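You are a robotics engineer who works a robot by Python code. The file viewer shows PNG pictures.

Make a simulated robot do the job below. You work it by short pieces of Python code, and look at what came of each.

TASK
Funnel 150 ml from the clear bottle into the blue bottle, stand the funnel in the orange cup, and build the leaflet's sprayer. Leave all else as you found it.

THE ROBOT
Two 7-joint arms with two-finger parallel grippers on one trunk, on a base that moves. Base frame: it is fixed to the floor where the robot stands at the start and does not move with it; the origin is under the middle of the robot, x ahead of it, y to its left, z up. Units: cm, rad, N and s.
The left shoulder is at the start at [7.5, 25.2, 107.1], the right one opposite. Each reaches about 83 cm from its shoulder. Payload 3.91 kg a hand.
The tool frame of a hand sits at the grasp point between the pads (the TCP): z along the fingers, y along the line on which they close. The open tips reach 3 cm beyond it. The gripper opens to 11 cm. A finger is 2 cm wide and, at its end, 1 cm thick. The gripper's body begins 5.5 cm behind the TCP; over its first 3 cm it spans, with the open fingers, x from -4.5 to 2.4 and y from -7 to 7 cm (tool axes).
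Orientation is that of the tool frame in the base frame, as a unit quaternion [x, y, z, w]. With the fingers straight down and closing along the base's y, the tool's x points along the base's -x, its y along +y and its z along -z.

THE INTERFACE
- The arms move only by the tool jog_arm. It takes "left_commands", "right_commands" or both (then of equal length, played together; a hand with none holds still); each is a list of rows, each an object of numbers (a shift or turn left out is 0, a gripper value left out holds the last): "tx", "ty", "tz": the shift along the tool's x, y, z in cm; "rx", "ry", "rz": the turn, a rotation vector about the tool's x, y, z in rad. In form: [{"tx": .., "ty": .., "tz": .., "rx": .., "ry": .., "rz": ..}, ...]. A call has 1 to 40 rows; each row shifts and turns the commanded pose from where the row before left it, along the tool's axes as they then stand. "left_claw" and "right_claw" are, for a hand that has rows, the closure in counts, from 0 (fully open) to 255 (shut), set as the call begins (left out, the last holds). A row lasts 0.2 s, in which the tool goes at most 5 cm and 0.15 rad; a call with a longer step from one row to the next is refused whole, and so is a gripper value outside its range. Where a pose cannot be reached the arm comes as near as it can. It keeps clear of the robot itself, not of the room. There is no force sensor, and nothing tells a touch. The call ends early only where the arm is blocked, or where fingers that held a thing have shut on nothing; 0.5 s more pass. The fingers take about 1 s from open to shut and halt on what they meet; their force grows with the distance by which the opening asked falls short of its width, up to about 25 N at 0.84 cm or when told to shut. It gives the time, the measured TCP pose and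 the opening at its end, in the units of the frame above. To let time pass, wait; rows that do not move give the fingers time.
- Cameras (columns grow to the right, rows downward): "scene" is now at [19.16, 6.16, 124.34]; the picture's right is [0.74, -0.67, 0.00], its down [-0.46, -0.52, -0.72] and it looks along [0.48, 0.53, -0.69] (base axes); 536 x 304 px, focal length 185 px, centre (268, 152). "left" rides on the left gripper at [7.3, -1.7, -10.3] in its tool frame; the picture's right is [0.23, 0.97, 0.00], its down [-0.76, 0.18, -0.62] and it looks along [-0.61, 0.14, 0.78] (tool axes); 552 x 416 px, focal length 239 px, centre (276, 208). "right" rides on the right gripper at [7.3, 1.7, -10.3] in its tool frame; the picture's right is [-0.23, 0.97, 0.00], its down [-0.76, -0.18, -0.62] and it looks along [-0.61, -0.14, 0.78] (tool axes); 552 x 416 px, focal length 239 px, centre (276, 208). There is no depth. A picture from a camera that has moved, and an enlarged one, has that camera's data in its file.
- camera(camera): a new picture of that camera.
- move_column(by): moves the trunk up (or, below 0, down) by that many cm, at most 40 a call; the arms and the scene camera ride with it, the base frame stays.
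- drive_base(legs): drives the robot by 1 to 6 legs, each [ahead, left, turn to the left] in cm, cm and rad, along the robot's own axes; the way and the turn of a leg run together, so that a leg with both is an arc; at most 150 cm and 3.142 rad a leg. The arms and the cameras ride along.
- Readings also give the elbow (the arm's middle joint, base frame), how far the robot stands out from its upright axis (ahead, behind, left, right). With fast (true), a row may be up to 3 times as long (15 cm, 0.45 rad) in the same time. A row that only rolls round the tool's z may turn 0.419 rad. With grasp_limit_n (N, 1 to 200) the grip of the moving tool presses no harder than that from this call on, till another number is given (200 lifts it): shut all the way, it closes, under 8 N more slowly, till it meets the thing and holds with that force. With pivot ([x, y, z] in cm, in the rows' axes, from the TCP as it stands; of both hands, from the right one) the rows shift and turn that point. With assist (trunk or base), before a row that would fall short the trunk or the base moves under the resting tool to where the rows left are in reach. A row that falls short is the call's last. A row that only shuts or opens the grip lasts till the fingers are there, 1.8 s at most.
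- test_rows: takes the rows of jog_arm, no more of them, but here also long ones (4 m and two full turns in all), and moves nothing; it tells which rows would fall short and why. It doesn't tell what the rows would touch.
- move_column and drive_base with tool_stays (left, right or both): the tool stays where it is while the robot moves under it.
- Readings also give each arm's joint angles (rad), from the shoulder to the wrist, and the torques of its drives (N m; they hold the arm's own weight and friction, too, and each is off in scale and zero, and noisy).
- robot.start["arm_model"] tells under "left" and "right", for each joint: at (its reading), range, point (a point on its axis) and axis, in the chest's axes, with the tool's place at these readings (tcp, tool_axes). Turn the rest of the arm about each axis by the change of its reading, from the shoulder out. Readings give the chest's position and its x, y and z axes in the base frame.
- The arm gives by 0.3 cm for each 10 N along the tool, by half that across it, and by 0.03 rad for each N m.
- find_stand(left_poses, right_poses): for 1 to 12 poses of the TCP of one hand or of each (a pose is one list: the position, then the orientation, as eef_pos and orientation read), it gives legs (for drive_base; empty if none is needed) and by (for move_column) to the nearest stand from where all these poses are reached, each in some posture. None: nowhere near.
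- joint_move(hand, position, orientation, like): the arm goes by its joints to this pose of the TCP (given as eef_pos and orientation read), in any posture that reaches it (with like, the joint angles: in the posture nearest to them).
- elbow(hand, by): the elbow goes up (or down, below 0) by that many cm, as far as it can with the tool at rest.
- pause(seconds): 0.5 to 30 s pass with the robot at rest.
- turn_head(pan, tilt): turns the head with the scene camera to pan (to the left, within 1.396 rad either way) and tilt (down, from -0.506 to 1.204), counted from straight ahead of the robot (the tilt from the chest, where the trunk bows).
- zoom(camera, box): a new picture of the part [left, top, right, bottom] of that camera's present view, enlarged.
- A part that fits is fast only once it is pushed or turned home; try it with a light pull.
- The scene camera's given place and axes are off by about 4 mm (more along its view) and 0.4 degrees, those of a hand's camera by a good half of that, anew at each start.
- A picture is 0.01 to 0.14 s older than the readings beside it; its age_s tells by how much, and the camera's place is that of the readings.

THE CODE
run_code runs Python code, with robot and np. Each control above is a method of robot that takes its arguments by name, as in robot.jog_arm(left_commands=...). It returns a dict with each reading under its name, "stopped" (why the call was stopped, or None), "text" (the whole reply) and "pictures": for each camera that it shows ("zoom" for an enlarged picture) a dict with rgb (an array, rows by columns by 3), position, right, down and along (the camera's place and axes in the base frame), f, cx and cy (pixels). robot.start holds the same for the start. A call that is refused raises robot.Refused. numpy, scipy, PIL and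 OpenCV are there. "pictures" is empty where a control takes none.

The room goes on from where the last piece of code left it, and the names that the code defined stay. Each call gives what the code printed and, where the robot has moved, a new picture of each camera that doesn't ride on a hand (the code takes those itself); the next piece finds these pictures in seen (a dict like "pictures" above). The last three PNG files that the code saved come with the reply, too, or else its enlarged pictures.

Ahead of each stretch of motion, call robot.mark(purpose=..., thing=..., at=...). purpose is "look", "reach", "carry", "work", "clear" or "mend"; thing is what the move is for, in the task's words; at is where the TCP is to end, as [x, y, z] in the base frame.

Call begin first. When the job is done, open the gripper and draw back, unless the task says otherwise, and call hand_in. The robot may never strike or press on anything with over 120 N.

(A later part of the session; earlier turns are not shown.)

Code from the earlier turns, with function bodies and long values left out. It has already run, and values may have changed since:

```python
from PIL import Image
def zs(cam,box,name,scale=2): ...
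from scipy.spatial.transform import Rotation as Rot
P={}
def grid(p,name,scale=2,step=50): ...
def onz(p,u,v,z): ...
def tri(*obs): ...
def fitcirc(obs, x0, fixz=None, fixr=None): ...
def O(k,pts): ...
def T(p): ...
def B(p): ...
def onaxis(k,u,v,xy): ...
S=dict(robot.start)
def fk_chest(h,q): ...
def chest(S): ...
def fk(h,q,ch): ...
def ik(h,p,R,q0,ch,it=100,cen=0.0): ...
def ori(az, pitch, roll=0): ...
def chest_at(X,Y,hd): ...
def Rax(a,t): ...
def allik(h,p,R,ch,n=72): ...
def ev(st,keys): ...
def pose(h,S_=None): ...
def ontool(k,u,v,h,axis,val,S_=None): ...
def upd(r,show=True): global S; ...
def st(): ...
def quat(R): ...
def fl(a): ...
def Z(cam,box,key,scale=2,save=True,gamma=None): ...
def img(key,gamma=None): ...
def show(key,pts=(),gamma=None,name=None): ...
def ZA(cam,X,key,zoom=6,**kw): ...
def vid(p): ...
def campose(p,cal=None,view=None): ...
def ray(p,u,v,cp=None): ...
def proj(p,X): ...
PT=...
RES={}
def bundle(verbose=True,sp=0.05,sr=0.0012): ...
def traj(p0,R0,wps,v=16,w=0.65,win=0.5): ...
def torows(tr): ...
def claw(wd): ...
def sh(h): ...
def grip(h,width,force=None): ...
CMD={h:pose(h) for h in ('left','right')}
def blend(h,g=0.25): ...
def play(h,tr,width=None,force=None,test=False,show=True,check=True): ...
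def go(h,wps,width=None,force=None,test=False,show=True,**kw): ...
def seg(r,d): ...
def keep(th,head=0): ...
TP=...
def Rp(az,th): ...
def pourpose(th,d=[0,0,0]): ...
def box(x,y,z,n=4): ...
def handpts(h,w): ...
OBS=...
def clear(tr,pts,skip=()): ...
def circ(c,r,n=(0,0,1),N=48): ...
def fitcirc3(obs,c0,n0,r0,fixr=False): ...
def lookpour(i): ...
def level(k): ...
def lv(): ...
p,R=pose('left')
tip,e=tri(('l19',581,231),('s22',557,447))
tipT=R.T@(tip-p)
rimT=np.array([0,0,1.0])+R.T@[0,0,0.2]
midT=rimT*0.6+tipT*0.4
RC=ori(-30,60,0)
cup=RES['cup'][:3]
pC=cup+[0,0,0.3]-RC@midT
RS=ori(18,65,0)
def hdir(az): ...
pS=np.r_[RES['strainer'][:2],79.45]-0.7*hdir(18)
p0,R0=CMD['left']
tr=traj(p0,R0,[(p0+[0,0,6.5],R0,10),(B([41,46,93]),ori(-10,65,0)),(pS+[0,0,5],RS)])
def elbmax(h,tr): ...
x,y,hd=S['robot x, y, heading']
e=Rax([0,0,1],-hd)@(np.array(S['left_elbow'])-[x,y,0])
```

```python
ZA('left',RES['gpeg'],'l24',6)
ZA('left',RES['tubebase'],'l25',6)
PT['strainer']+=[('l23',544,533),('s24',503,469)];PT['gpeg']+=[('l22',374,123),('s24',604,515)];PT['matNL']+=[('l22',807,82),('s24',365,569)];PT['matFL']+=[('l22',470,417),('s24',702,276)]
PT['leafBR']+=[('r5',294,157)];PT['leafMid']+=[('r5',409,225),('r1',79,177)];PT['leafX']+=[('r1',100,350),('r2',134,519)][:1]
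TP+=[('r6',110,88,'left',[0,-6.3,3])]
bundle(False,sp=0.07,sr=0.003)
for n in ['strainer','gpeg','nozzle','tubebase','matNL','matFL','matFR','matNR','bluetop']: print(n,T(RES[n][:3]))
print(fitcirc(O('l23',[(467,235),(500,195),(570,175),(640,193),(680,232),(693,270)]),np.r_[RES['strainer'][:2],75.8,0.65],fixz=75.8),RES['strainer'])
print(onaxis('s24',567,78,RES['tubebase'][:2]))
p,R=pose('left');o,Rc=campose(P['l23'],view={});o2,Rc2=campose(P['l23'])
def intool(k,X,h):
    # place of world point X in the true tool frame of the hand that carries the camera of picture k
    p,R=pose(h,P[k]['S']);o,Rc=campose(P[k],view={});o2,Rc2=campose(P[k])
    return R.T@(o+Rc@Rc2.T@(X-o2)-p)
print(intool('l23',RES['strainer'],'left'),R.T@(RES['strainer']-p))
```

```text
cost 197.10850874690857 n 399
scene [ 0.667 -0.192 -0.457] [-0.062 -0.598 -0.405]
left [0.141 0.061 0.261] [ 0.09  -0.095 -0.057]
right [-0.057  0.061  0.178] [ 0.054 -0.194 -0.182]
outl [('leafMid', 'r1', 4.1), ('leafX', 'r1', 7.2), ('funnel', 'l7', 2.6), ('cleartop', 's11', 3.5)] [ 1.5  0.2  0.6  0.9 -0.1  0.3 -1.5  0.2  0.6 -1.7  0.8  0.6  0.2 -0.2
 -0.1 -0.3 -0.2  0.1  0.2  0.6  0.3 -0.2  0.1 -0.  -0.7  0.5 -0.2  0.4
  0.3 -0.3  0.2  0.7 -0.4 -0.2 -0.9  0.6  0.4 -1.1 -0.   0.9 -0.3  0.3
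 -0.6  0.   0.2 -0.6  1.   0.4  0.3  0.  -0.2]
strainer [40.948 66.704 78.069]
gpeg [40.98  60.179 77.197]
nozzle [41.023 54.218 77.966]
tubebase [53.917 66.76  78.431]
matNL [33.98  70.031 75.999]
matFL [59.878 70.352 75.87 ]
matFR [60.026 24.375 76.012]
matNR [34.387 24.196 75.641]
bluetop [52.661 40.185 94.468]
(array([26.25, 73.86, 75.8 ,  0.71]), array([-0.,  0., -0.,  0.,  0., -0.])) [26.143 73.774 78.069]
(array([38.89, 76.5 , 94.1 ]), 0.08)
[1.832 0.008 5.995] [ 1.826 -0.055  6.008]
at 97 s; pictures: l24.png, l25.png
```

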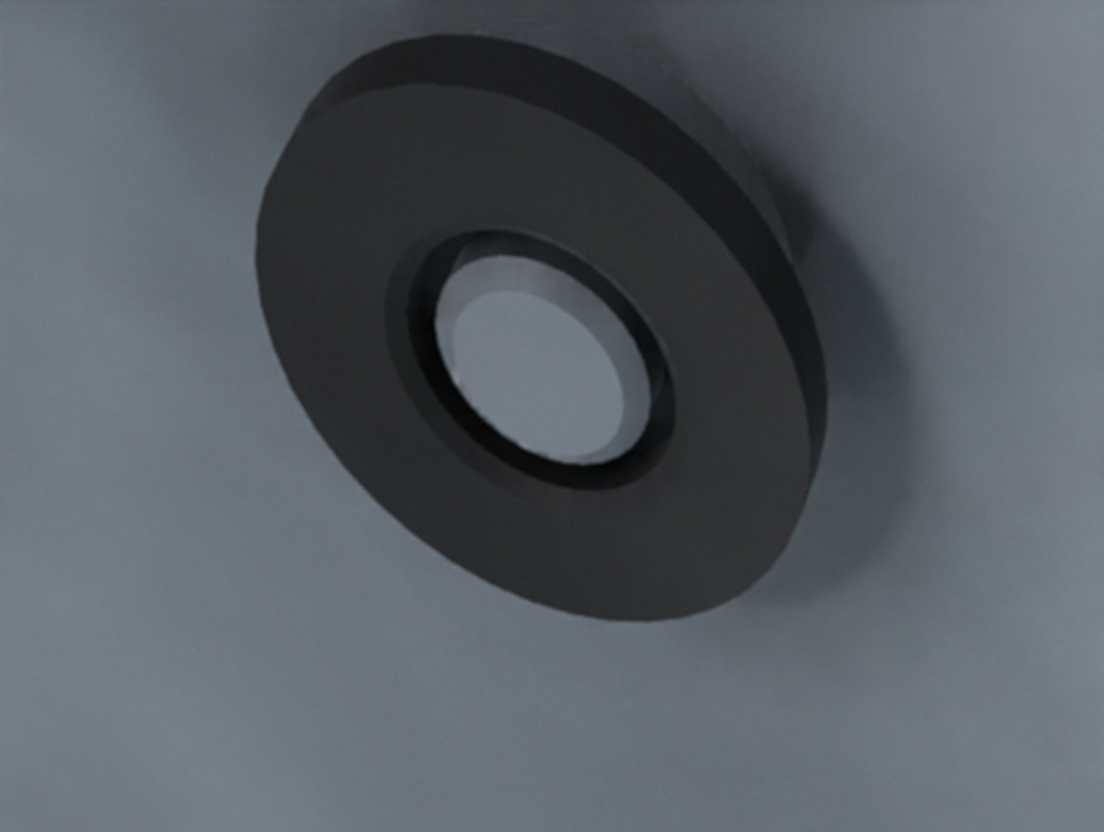

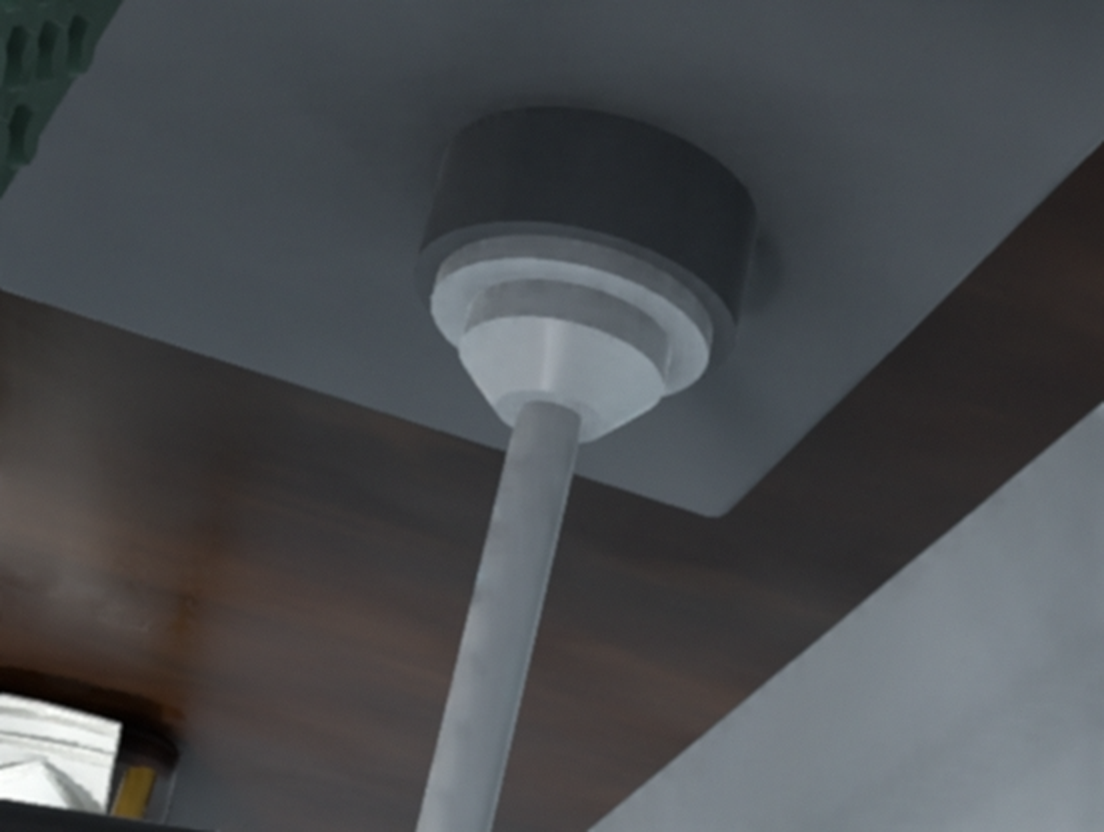

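```python
PT['leafMid']=[o for o in PT['leafMid'] if o[0]!='r1'];PT['leafX']=[o for o in PT['leafX'] if o[0]!='r1']
PT['leafMid2']=[('r1',79,177),('l10',780,198),('s7',322,226)]
PT['gpeg']=[o for o in PT['gpeg'] if o[0]!='l22']+[('l24',538,376)]
PT['matFL']=[o for o in PT['matFL'] if o[0]!='l22']+[('l25',719,520)]
PT['tubebase']+=[('l25',548,417)]
bundle(True,sp=0.07,sr=0.003)
print(fitcirc(O('l23',[(467,235),(500,195),(570,175),(640,193),(680,232),(693,270)]),np.r_[RES['strainer'][:2],75.8,0.65],fixz=75.8),RES['strainer'])
print(intool('l23',RES['strainer'],'left'),R.T@(RES['strainer']-p))
```

```text
cost 55.91414699716661 n 402
scene [ 0.601 -0.178 -0.525] [-0.029 -0.481 -0.43 ]
left [0.142 0.045 0.274] [ 0.023 -0.125 -0.035]
right [-0.136  0.072  0.233] [0.154 0.055 0.067]
('left', np.float64(11.93), np.float64(58.81), np.float64(116.3)) [ 0.015  0.058 -0.018] [-0.164 -0.025  0.004]
('left', np.float64(16.68), np.float64(66.37), np.float64(90.66)) [-0.057 -0.02   0.015] [-0.008 -0.002 -0.117]
('left', np.float64(19.06), np.float64(55.01), np.float64(107.39)) [-0.016 -0.058 -0.013] [ 0.195 -0.047 -0.052]
('left', np.float64(22.26), np.float64(39.82), np.float64(116.24)) [ 0.028 -0.034 -0.019] [ 0.1    0.018 -0.075]
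('left', np.float64(31.17), np.float64(50.98), np.float64(104.95)) [ 0.011 -0.006 -0.021] [0.046 0.024 0.045]
('left', np.float64(31.18), np.float64(51.04), np.float64(110.41)) [ 0.022 -0.02  -0.027] [0.014 0.018 0.06 ]
('left', np.float64(36.2), np.float64(30.72), np.float64(105.39)) [ 0.024  0.013 -0.067] [-0.005 -0.062 -0.01 ]
('left', np.float64(36.82), np.float64(18.42), np.float64(116.34)) [ 0.013  0.001 -0.006] [0.012 0.07  0.036]
('right', np.float64(36.45), np.float64(-5.25), np.float64(87.03)) [ 0.003 -0.003  0.002] [0.008 0.017 0.016]
('right', np.float64(41.63), np.float64(-5.01), np.float64(108.24)) [-0.001 -0.025 -0.033] [0.196 0.055 0.02 ]
('scene', np.float64(13.69), np.float64(19.07), np.float64(124.49)) [ 0.042 -0.062 -0.008] [-0.051 -0.06  -0.08 ]
('scene', np.float64(13.74), np.float64(19.1), np.float64(124.24)) [0.012 0.007 0.003] [-0.023 -0.012 -0.047]
('scene', np.float64(13.76), np.float64(19.09), np.float64(124.17)) [-0.003 -0.    -0.001] [-0.014 -0.019  0.022]
('scene', np.float64(13.77), np.float64(19.1), np.float64(124.14)) [0.011 0.007 0.004] [-0.038  0.059  0.037]
('scene', np.float64(13.78), np.float64(19.09), np.float64(124.14)) [-0.025 -0.005 -0.007] [ 0.076 -0.101 -0.018]
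('scene', np.float64(14.14), np.float64(20.48), np.float64(127.24)) [ 0.019  0.037 -0.005] [ 0.005 -0.029  0.043]
('scene', np.float64(19.14), np.float64(6.16), np.float64(124.42)) [-0.001 -0.01   0.004] [0.015 0.02  0.003]
('scene', np.float64(19.16), np.float64(6.16), np.float64(124.34)) [-0.03   0.012  0.   ] [ 0.025  0.039 -0.054]
nozzle [41.09 54.21 77.9 ]
gpeg [41.06 60.18 77.13]
strainer [41.04 66.74 77.98]
matFL [59.96 70.28 75.87]
matFR [60.12 24.3  75.97]
matNL [34.06 70.09 75.88]
tubebase [54.04 66.77 78.34]
hd1 [53.32 56.98 84.74]
hd2 [55.07 56.99 84.69]
hd3 [53.27 50.83 84.8 ]
hd4 [55.   50.78 84.82]
sh1 [44.88 48.45 77.84]
sh2 [44.99 45.96 77.73]
sh3 [37.82 48.45 77.93]
leafBL [71.1  39.22 76.  ]
leafBR [70.67 -1.74 75.81]
leafMid [71.25  9.01 76.05]
leafX [77.5   9.06 87.57]
matNR [34.42 24.16 75.59]
spout [52.84 40.22 95.85]
napk [73.59 60.84 75.69]
m100 [48.93 40.58 78.97]
m150 [48.93 40.58 80.27]
m200 [48.91 40.58 81.58]
m300 [48.93 40.57 84.15]
m350 [48.94 40.58 85.44]
m400 [48.93 40.57 86.73]
leafMid2 [71.04 19.14 76.21]
funnel [53.35 13.69 95.14] 4.67
bluetop [52.71 40.17 94.46] 1.38
cleartop [38.19  9.77 97.24] 2.35
level [38.23  9.75 85.07] 2.74
cup [41.27 30.18 83.4 ] 2.61
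outl [('funnel', 'l7', 2.5), ('cleartop', 's11', 3.5)] [ 1.5  0.1  0.6  0.9 -0.1  0.3 -1.3  0.   0.5 -1.5  0.7  0.5 -0.2 -0.3
  0.1 -0.4 -0.3  0.2  0.   0.5  0.1 -0.4  0.2  0.  -0.7  0.5 -0.2  0.3
  0.4 -0.3  0.1  0.7 -0.3 -0.2 -1.   0.7 -0.  -0.5 -0.1  0.6  0.5  0.2
 -0.4 -0.3  0.1 -0.3  0.8  0.3  0.3 -0.  -0.2]
(array([26.27, 73.86, 75.8 ,  0.71]), array([-0.,  0., -0.,  0.,  0., -0.])) [26.229 73.827 77.975]
[1.782 0.016 6.113] [ 1.773 -0.053  6.136]
at 97 s; pictures: none, as the robot has not moved
```

```python
LOG=[]
_upd=upd
def upd(r,show=True):
    _upd(r,show)
    if 'left_eef_pos' in r: LOG.append(dict(S))
    return r
pc,Rc=CMD['left'];CMD['left']=(pc+B([-0.27,0.02,-0.15]),Rot.from_rotvec(B([-0.003,0.005,0.0015])).as_matrix()@Rc)
pS=RES['strainer']+[0,0,1.57]-0.7*hdir(18)
go('left',[(pS,RS)],width=4,v=5)
ZA('left',RES['strainer']-[0,0,1],'l26',5)
grip('left',0,200)
ZA('left',RES['strainer']-[0,0,1],'l27',5)
ZA('scene',RES['strainer'],'s25',6)
```

```text
left t 98.8 T [40.46 66.44 79.59] z [ 0.402  0.129 -0.907] x [-0.862 -0.282 -0.422] w 6.92 
   q [1.737, 1.398, -1.45, 1.831, 1.145, -0.991, 0.731] elb [  4.  70. 104.] tau [11.19, 5.89, 8.52, 0.57, -0.16, 0.37, 0.09]
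   err [ 0.08 -0.09  0.04] [-0.003 -0.     0.002]
left t 100.0 T [40.55 66.43 79.62] z [ 0.402  0.129 -0.907] x [-0.862 -0.282 -0.422] w 1.3 
   q [1.737, 1.398, -1.449, 1.833, 1.147, -0.993, 0.73] elb [  4.  70. 104.] tau [11.49, 6.21, 8.74, 0.63, -0.1, 0.34, 0.06]
at 100 s; pictures: scene, l26.png, l27.png, s25.png
```

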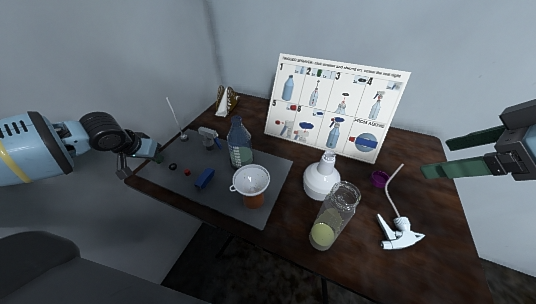

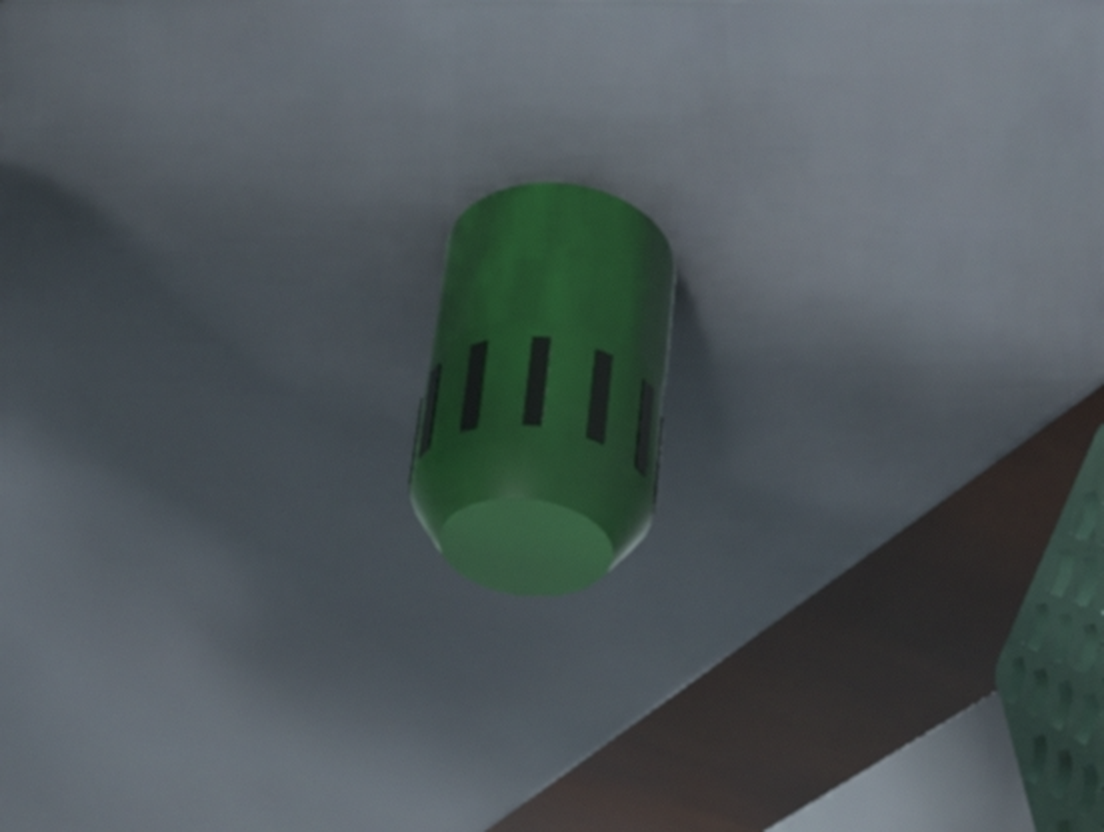

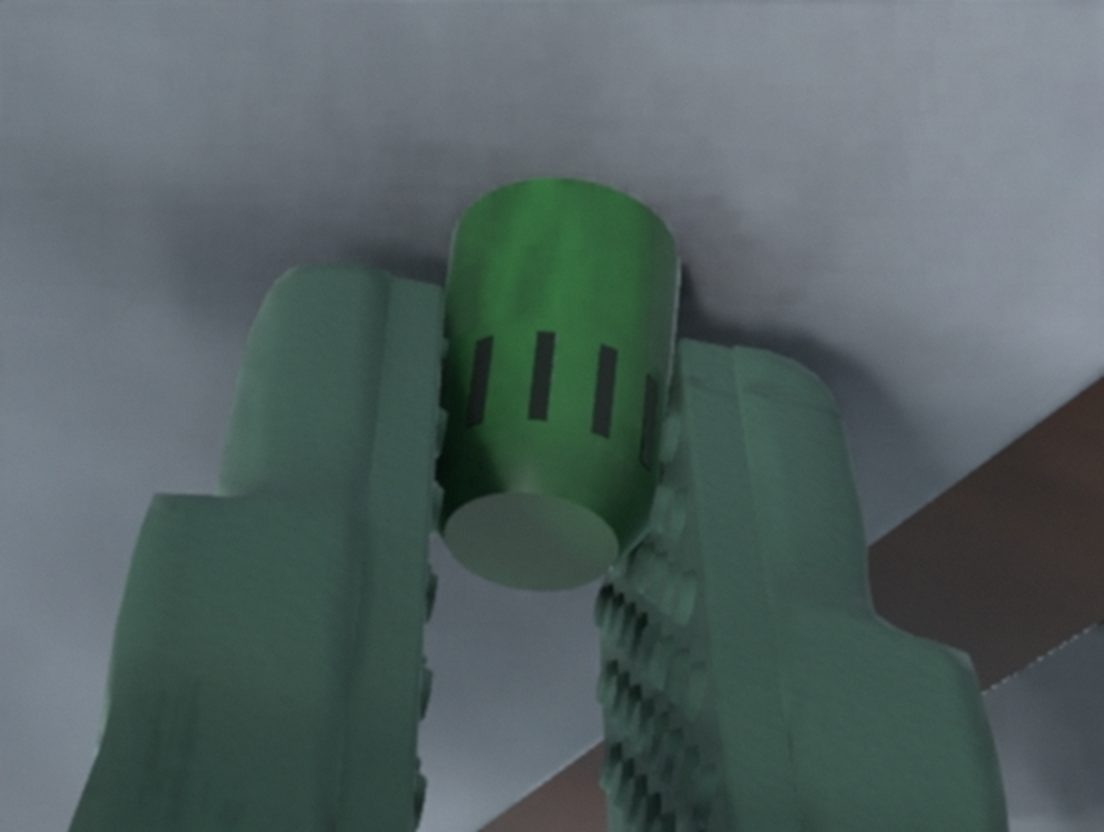

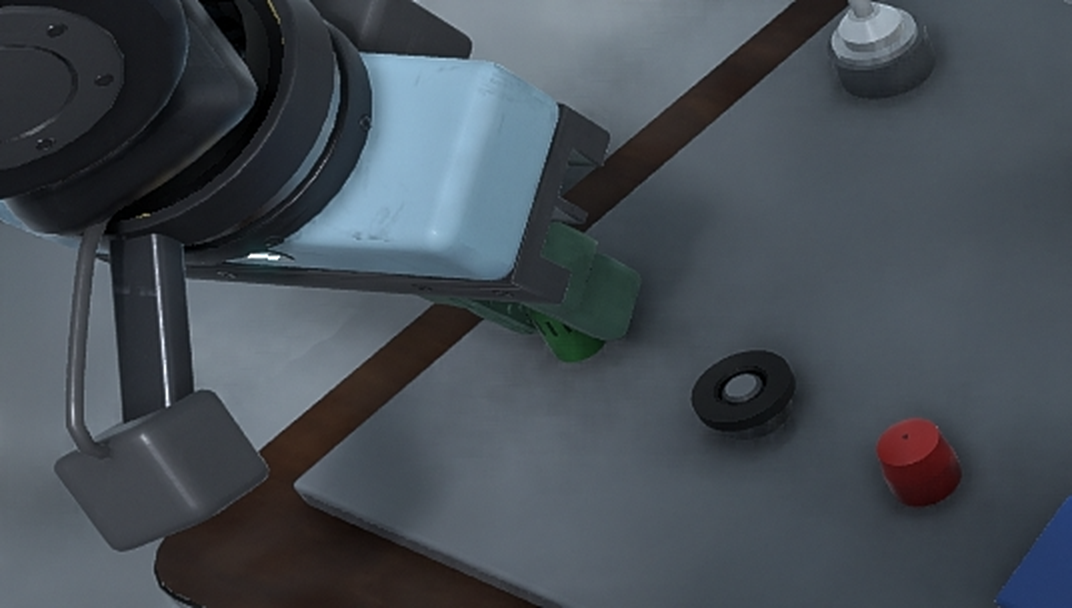

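```python
sbT=RS.T@(RES['strainer']-[0,0,2.1]-pS)
tt=onaxis('s24',567,78,RES['tubebase'][:2])[0];print(T(tt))
pT=tt+[0,0,1.0]-RS@sbT
tr=traj(*CMD['left'],[(pS+[0,0,3],RS,10),(B([46,66.4,100.5]),RS),(pT+[0,0,1.5],RS,10),(pT,RS,4)])
clear(tr,handpts('left',1.3));clear(tr,np.array([sbT]))
robot.mark(purpose='carry',thing='strainer',at=fl(pT-[0,0,2]))
play('left',tr)
ZA('left',tt+[0,0,0.8],'l28',5)
ZA('scene',tt+[0,0,0.8],'s26',6)
Z('left',None,'l29')
```

```text
[54.071 66.745 94.05 ]
17 {'table': (0.6, 0), 'wall': (4.9, 16), 'head': (9.8, 0), 'tube': (1.6, 16)}
17 {'table': (0.1, 0), 'wall': (11.3, 16), 'tube': (1.1, 16)}
left t 103.6 T [53.5  66.44 98.83] z [ 0.402  0.129 -0.907] x [-0.862 -0.282 -0.422] w 1.3 
   q [2.108, 1.012, -1.278, 1.342, 1.299, -1.454, 0.473] elb [ 16.  66. 108.] tau [17.2, 0.3, 8.34, 0.61, 0.04, 0.49, 0.02]
   err [ 0.1  -0.09  0.11] [-0.003 -0.     0.002]
at 104 s; pictures: scene, l28.png, s26.png, l29.png
```

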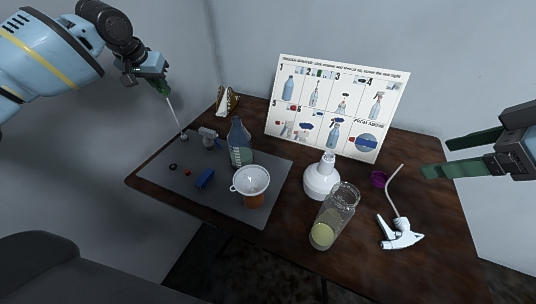

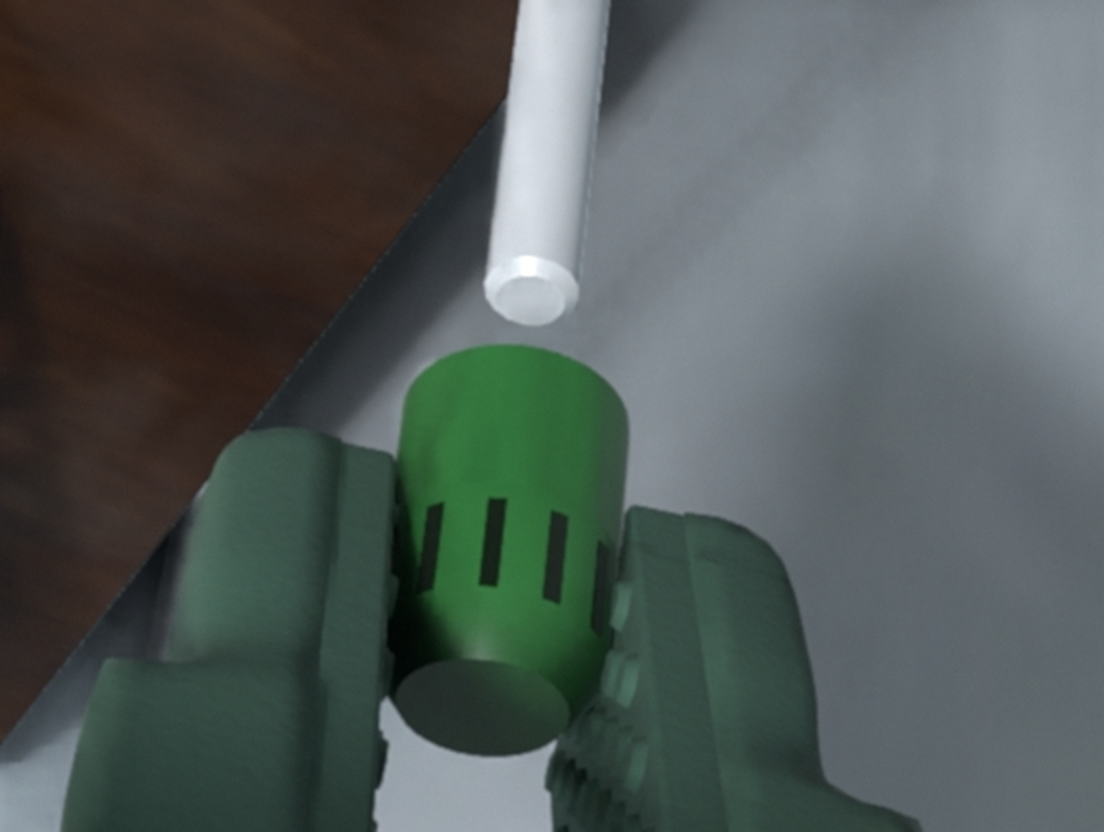

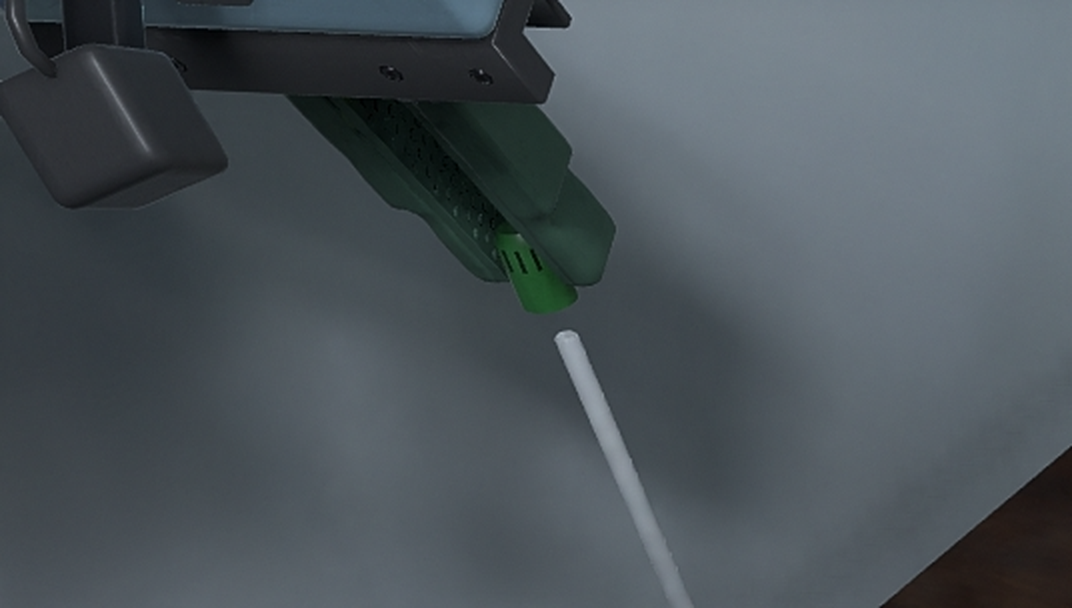

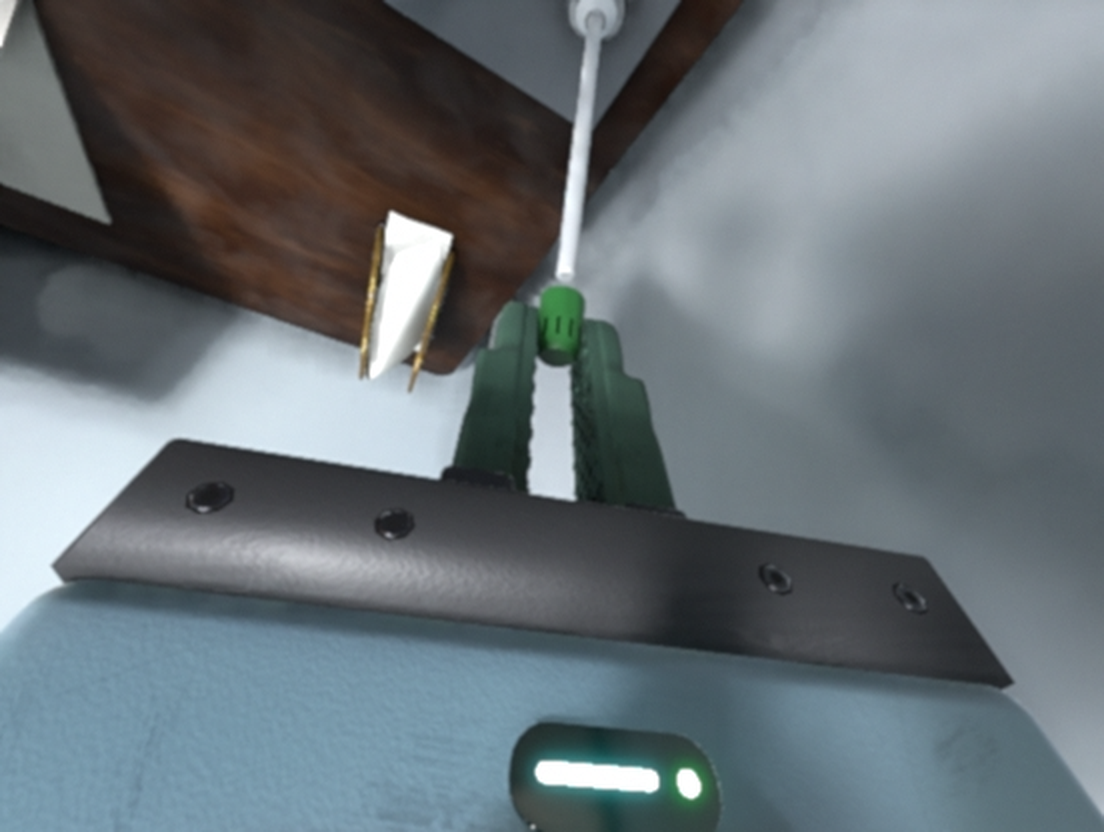

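```python
def crop(k,box,name,f=5,gamma=None):
    im=img(k,gamma).crop(box);im.resize((im.width*f,im.height*f),Image.BICUBIC).save(name+'.png')
crop('s26',(480,220,640,380),'c1',5,0.7)
t2,e=tri(('l28',531,301),('s26',566,335));print('tube tip',T(t2),e)
c,e=fitcirc(O('l28',[(402,407),(425,368),(470,348),(510,344),(570,356),(612,388),(629,425)])+O('s26',[(523,304),(530,311),(545,314),(563,310),(577,296)]),np.r_[t2[:2],95,0.7]);print('strainer bottom',T(c[:3]),c[3],e)
print(T(onz('l28',482,708,c[2]+2.1)))
print(T(onz('l29',595,20,78.34)))
```

```text
tube tip [54.011 66.604 94.16 ] [0.01, 0.01]
strainer bottom [53.961 66.564 95.2  ] 0.68 [ 0.01  0.   -0.01 -0.01  0.   -0.    0.01  0.   -0.03  0.02  0.02 -0.02]
[53.953 66.559 97.3  ]
[54.035 66.592 78.34 ]
at 104 s; pictures: c1.png
```

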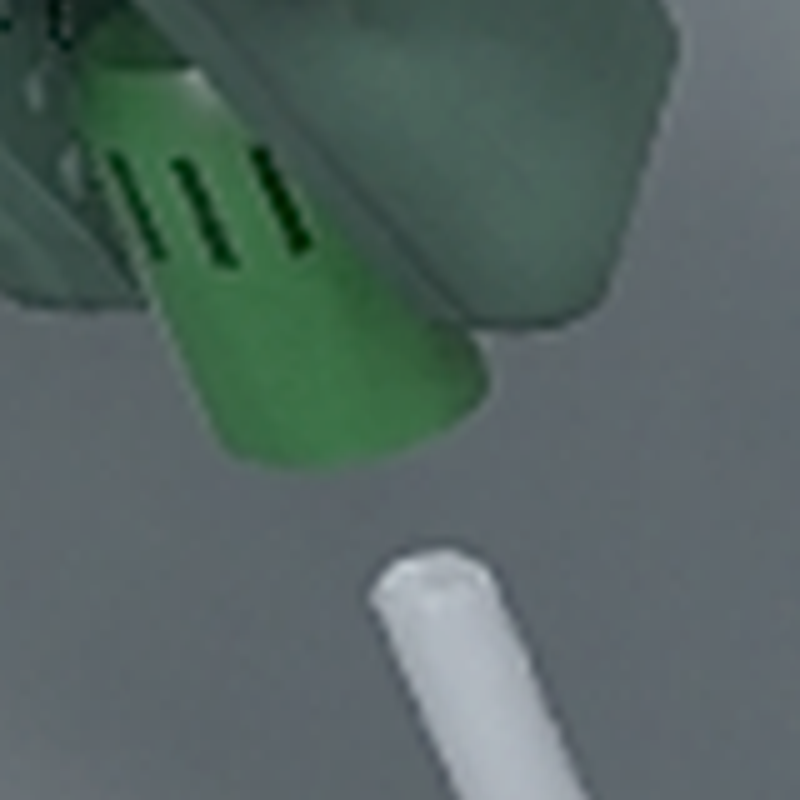

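```python
def jac(h,S_=None):
    S_=S_ or S
    pp,RR,pts,axs=fk(h,S_[h+'_joint angles'],chest(S_));return np.vstack([np.cross(axs,pp-pts).T/100,axs.T])
SIG=np.array([0.3,0.6,0.25,0.25,0.07,0.07,0.05])
def dforce(h,S0):
    d=np.array(S[h+'_joint torques'])-S0[h+'_joint torques'];J=jac(h)[:3]
    F=np.linalg.lstsq(J.T/SIG[:,None],d/SIG,rcond=None)[0];return T(F)
def rel(h,d,v=3,win=0.3,**kw):
    p,R=CMD[h];return go(h,[(p+B(d),R)],v=v,win=win,**kw)
robot.mark(purpose='work',thing='strainer',at=fl(pT-[0,0,2.3]))
S0=dict(S)
p,R=CMD['left']
go('left',[(p+B([0.05,0.04,-0.6]),R,3),(p+B([0.05,0.04,-1.65]),R,1.5)],win=0.3)
print('F',dforce('left',S0))
LBX=[226,110,336,193]
Z('left',LBX,'l30');ZA('scene',tt+[0,0,-6],'s27',3.5)
```

```text
left t 105.2 T [53.53 66.48 97.09] z [ 0.402  0.129 -0.907] x [-0.862 -0.282 -0.422] w 1.3 
   q [2.075, 1.019, -1.279, 1.354, 1.29, -1.422, 0.48] elb [ 16.  66. 107.] tau [17.46, 1.77, 8.33, 1.03, -0.09, 0.49, 0.08]
   err [ 0.08 -0.09  0.02] [-0.003 -0.     0.002]
F [-0.27   0.436  0.514]
at 105 s; pictures: scene, l30.png, s27.png
```

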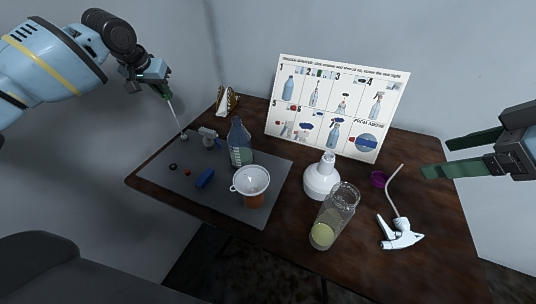

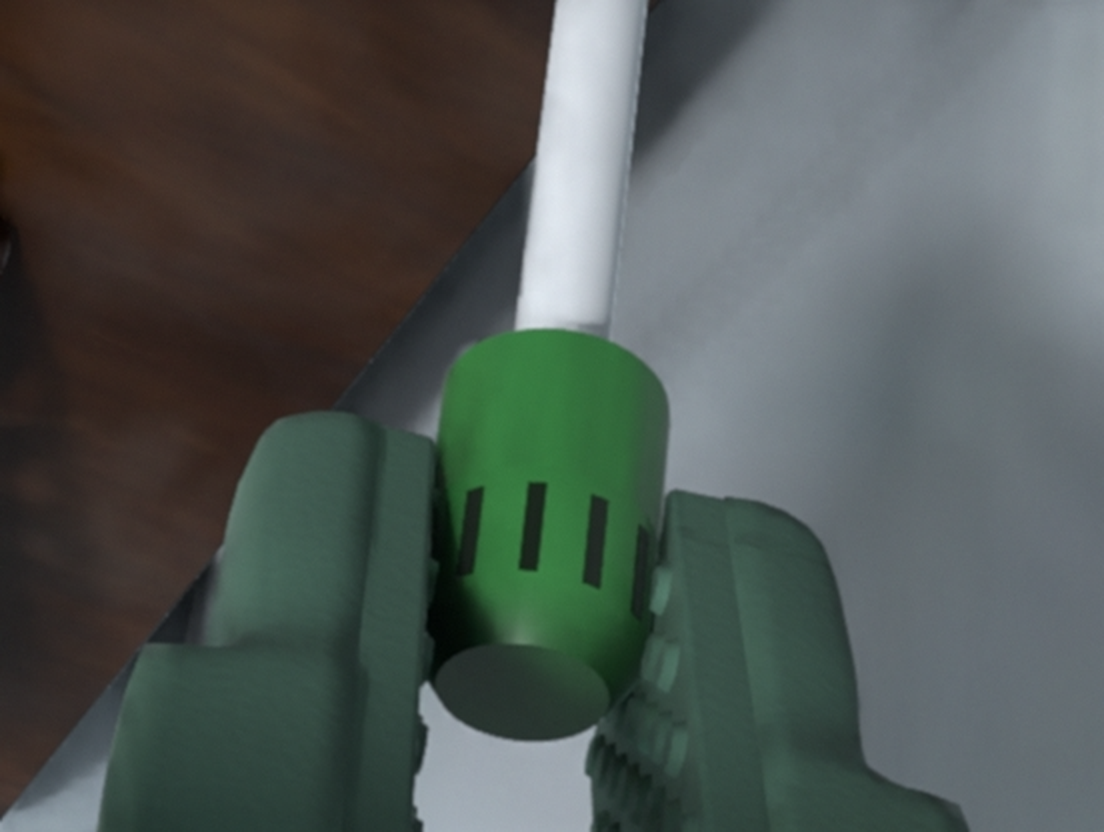

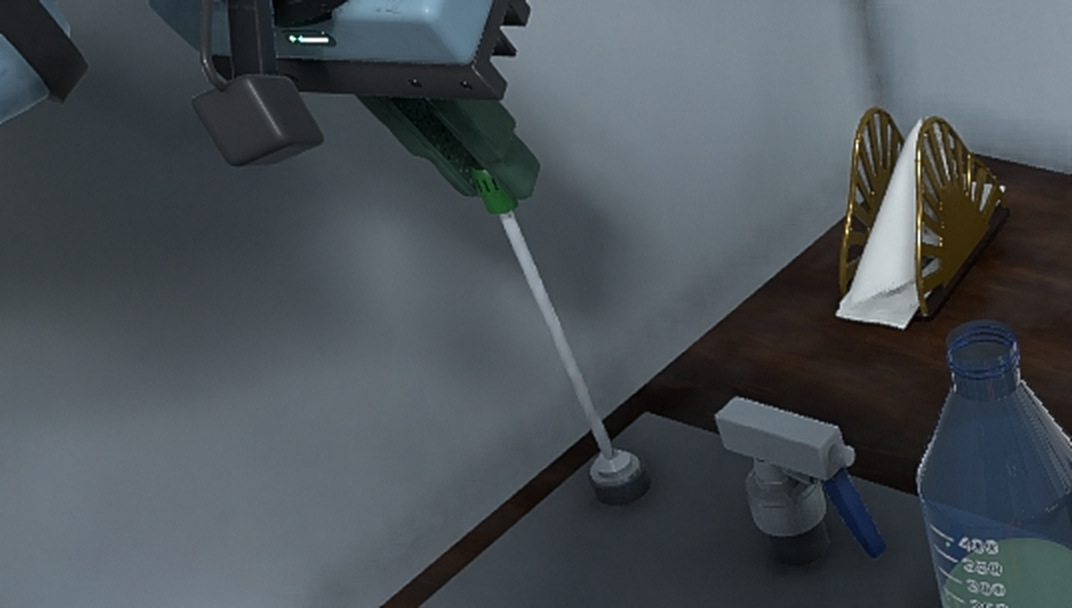

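```python
S0=dict(S)
for i in range(6):
    rel('left',[0,0,-0.3],v=1.5,win=0.2,show=False)
    F=dforce('left',S0);print(i,T(CMD['left'][0]),T(pose('left')[0]),'F',F,S['left_grip_width'])
    if F[2]<-14: break
Z('left',LBX,'l31');ZA('scene',tt+[0,0,-6],'s28',3.5)
```

```text
0 [53.456 66.568 96.77 ] [53.609 66.444 96.77 ] F [-0.361  0.039 -0.595] 1.3
1 [53.456 66.568 96.47 ] [53.484 66.338 96.76 ] F [-0.607 -0.098 -3.588] 1.3
2 [53.456 66.568 96.17 ] [53.466 66.301 96.76 ] F [ 0.419 -0.354 -8.423] 1.3
3 [53.456 66.568 95.87 ] [53.447 66.407 96.72 ] F [  0.352  -0.049 -13.031] 1.3
4 [53.456 66.568 95.57 ] [53.59  66.356 96.73 ] F [  0.376  -0.287 -17.746] 1.3
at 109 s; pictures: scene, l31.png, s28.png
```

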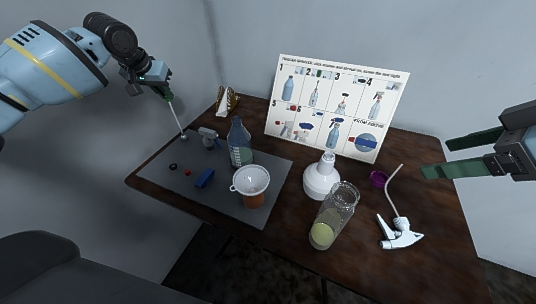

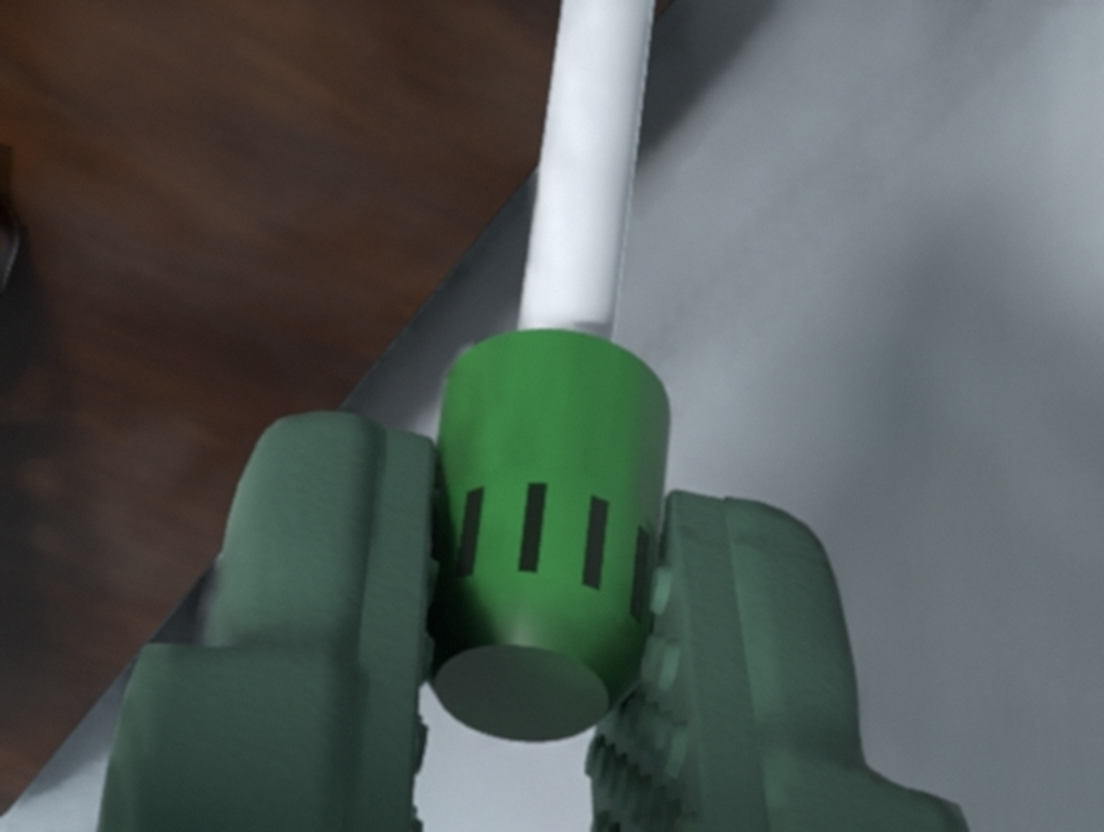

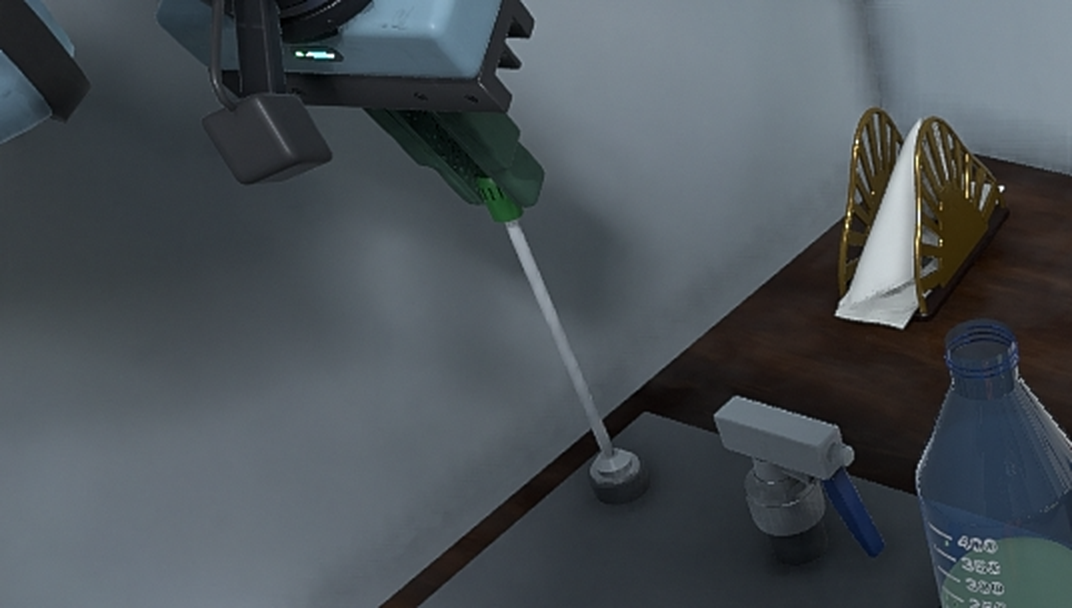

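```python
u,v=proj(robot.camera(camera='scene')['pictures']['scene'],RES['tubebase']);TB=[u-44,v-25,u+44,v+25]
Z('scene',TB,'s29')
rel('left',[0,0,1.7],v=2.5)
print(dforce('left',S0))
Z('scene',TB,'s30')
def pair(k1,k2,box,f=3,name='c1',gamma=0.75):
    a=[img(k,gamma).crop(box) for k in (k1,k2)];im=Image.fromarray(np.hstack([np.array(x) for x in a]));im.resize((im.width*f,im.height*f),Image.BICUBIC).save(name+'.png')
pair('s29','s30',(440,220,640,420))
```

```text
left t 110.1 T [53.54 66.39 97.26] z [ 0.402  0.127 -0.907] x [-0.862 -0.283 -0.421] w 1.3 
   q [2.072, 1.014, -1.267, 1.347, 1.286, -1.429, 0.476] elb [ 16.  66. 107.] tau [18.27, 0.92, 8.54, 0.77, -0.07, 0.32, 0.06]
   err [ 0.08 -0.18 -0.01] [-0.004 -0.     0.001]
[-1.366 -0.133  1.224]
at 110 s; pictures: scene, s29.png, s30.png, c1.png
```

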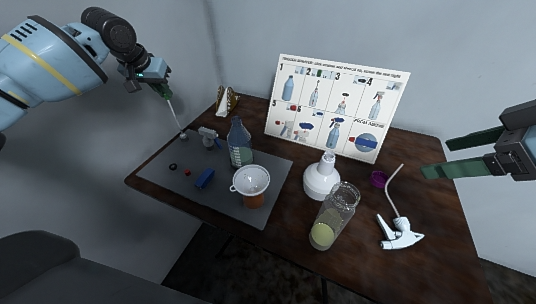

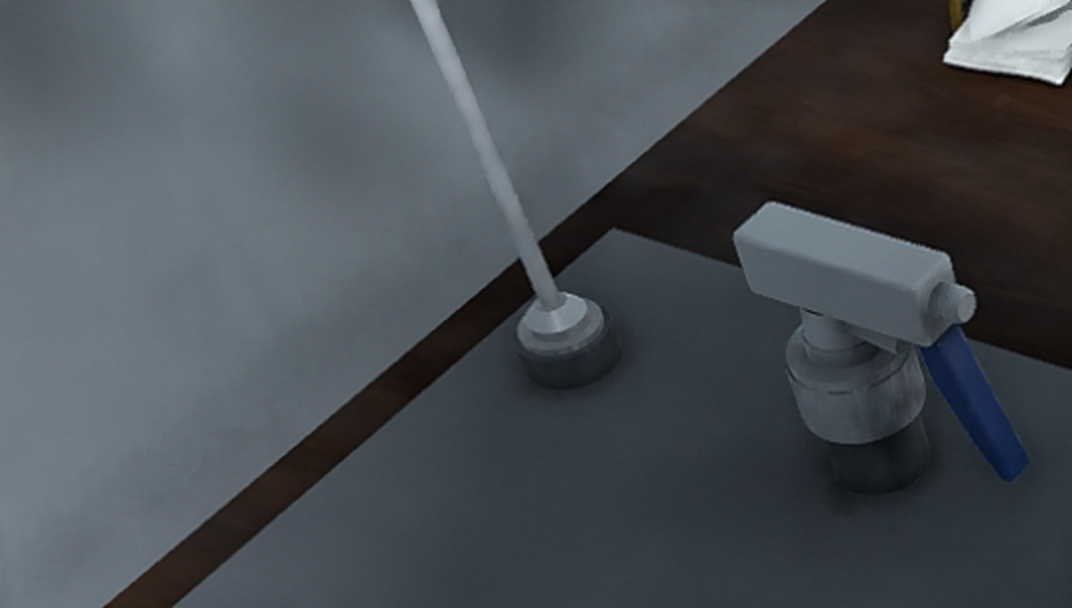

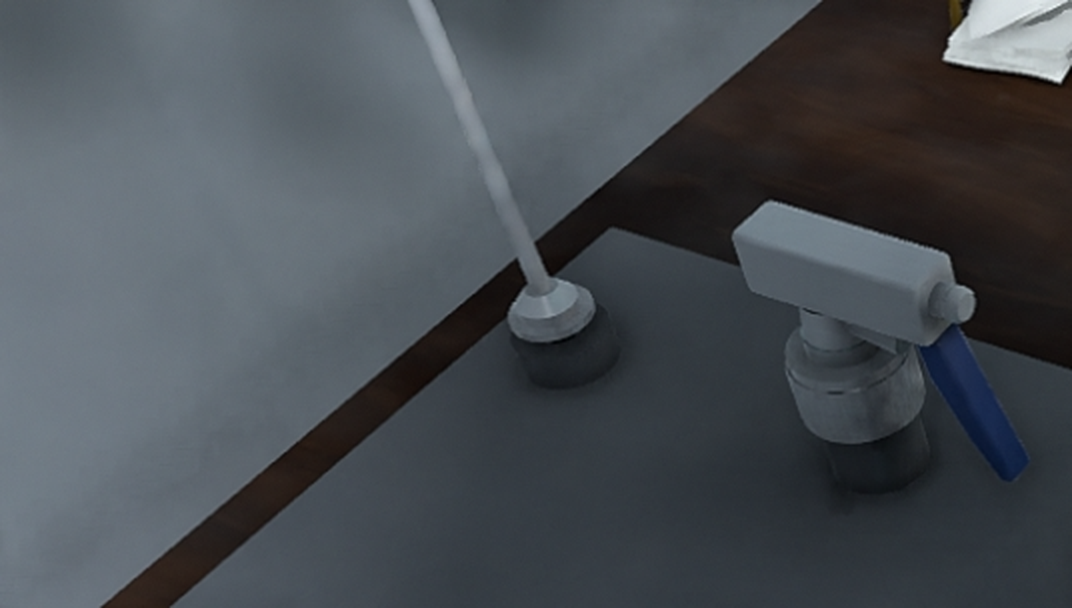

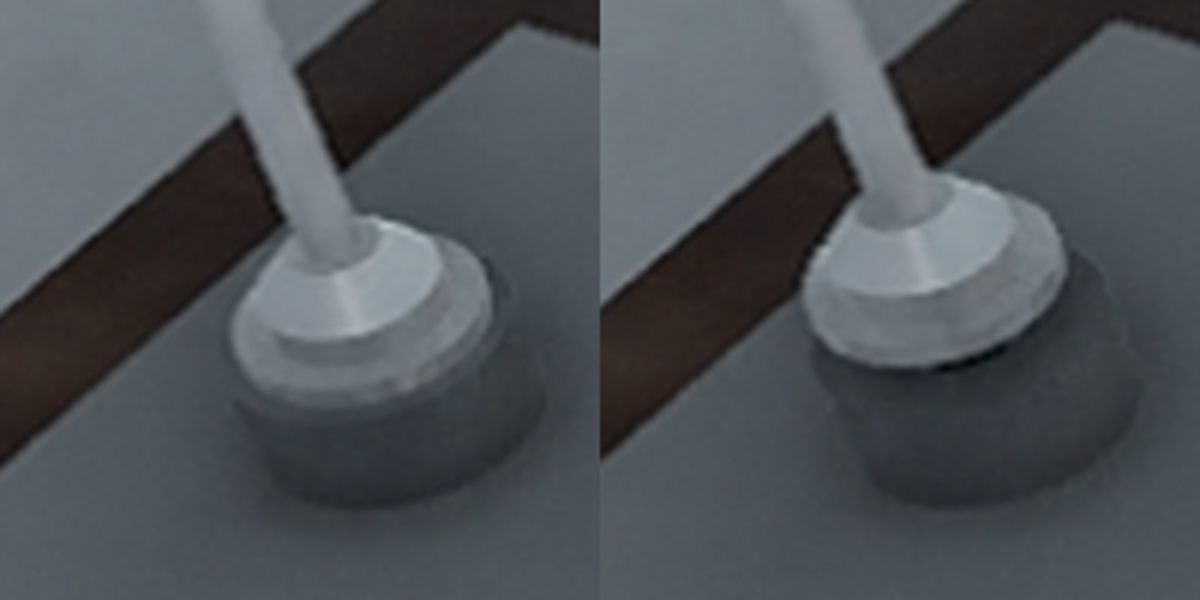

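```python
rel('left',[0,0,-0.5],v=2,show=False)
robot.mark(purpose='clear',thing='strainer',at=fl(B([45,62,98])))
grip('left',4)
def path(h,W,off=(0,0,0),start=None,v=16,w=0.68,win=0.6):
    # W: rows x,y,z,az,pitch,roll[,v] in the table frame for the tool point off
    off=np.array(off,float);p0,R0=CMD[h];a=np.r_[T(p0+R0@off),start if start is not None else ANG[h]];wps=[]
    for b in W:
        vv=b[6] if len(b)>6 else v;b=np.array(b[:6],float);n=max(1,int(np.abs(b-a)[3:].max()/15))
        for i in range(1,n+1):
            c=a+(b-a)*i/n;R=ori(*c[3:]);wps.append((B(c[:3])-R@off,R,vv))
        a=b
    return traj(p0,R0,wps,v=v,w=w,win=win)
ANG={'left':(18,65,0),'right':(60,55,0)}
OBS['tube']=[(54.05,66.65,0.4,93),(54.05,66.65,0.7,95.3)];OBS['gasket']=[(41.06,60.18,1.4,77.2)];OBS['nozzle']=[(41.1,54.2,1,78)];OBS['shroud']=[(41.4,47.2,3.9,78.5)]
tr=path('left',[(48,63.5,97,20,60,10),(44,59,94,25,40,90),(46,62,86,22,15,175),(50,65.1,81.2,20,13,180,10)],off=(0,0,2))
clear(tr,handpts('left',4));play('left',tr,test=True)
```

```text
left t 111.6 T [53.59 66.47 96.88] z [ 0.404  0.128 -0.906] x [-0.86  -0.285 -0.423] w 3.99 
   q [2.061, 1.019, -1.267, 1.354, 1.285, -1.421, 0.478] elb [ 16.  66. 107.] tau [17.86, 1.23, 8.17, 0.86, -0.1, 0.37, 0.07]
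32 {'table': (2.8, 31), 'wall': (4.8, 0), 'head': (4.8, 28), 'tube': (1.1, 2), 'gasket': (1.4, 31), 'nozzle': (3.3, 31), 'shroud': (4.5, 31)}
31 rows: every row is in reach
at 112 s; pictures: scene
```

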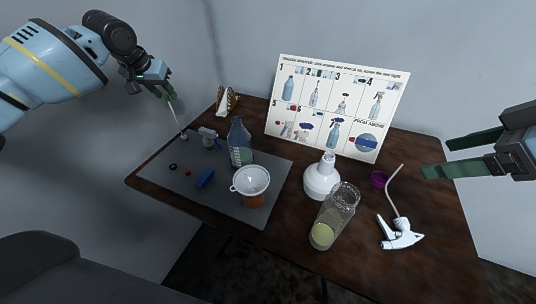

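```python
robot.mark(purpose='reach',thing='dip tube',at=fl(B([52.2,66,80.2])))
play('left',tr);ANG['left']=(20,13,180)
print(S['stands out'])
Z('left',None,'l32');ZA('left',RES['tubebase']+[0,0,1],'l33',4);ZA('scene',B([50,65,85]),'s31',2.8)
```

```text
left t 118.1 T [48.4  64.12 81.51] z [ 0.916  0.336 -0.219] x [0.204 0.079 0.976] w 3.99 
   q [1.707, 1.271, -1.754, 1.862, -0.456, -0.873, -1.086] elb [  7.  69. 102.] tau [12.26, 6.07, 8.01, 1.57, -0.55, -0.47, 0.06]
   err [ 0.23 -0.31 -0.14] [-0.002 -0.007  0.004]
[62.9, 30.9, 63.0, 60.0]
at 118 s; pictures: scene, l32.png, l33.png, s31.png
```

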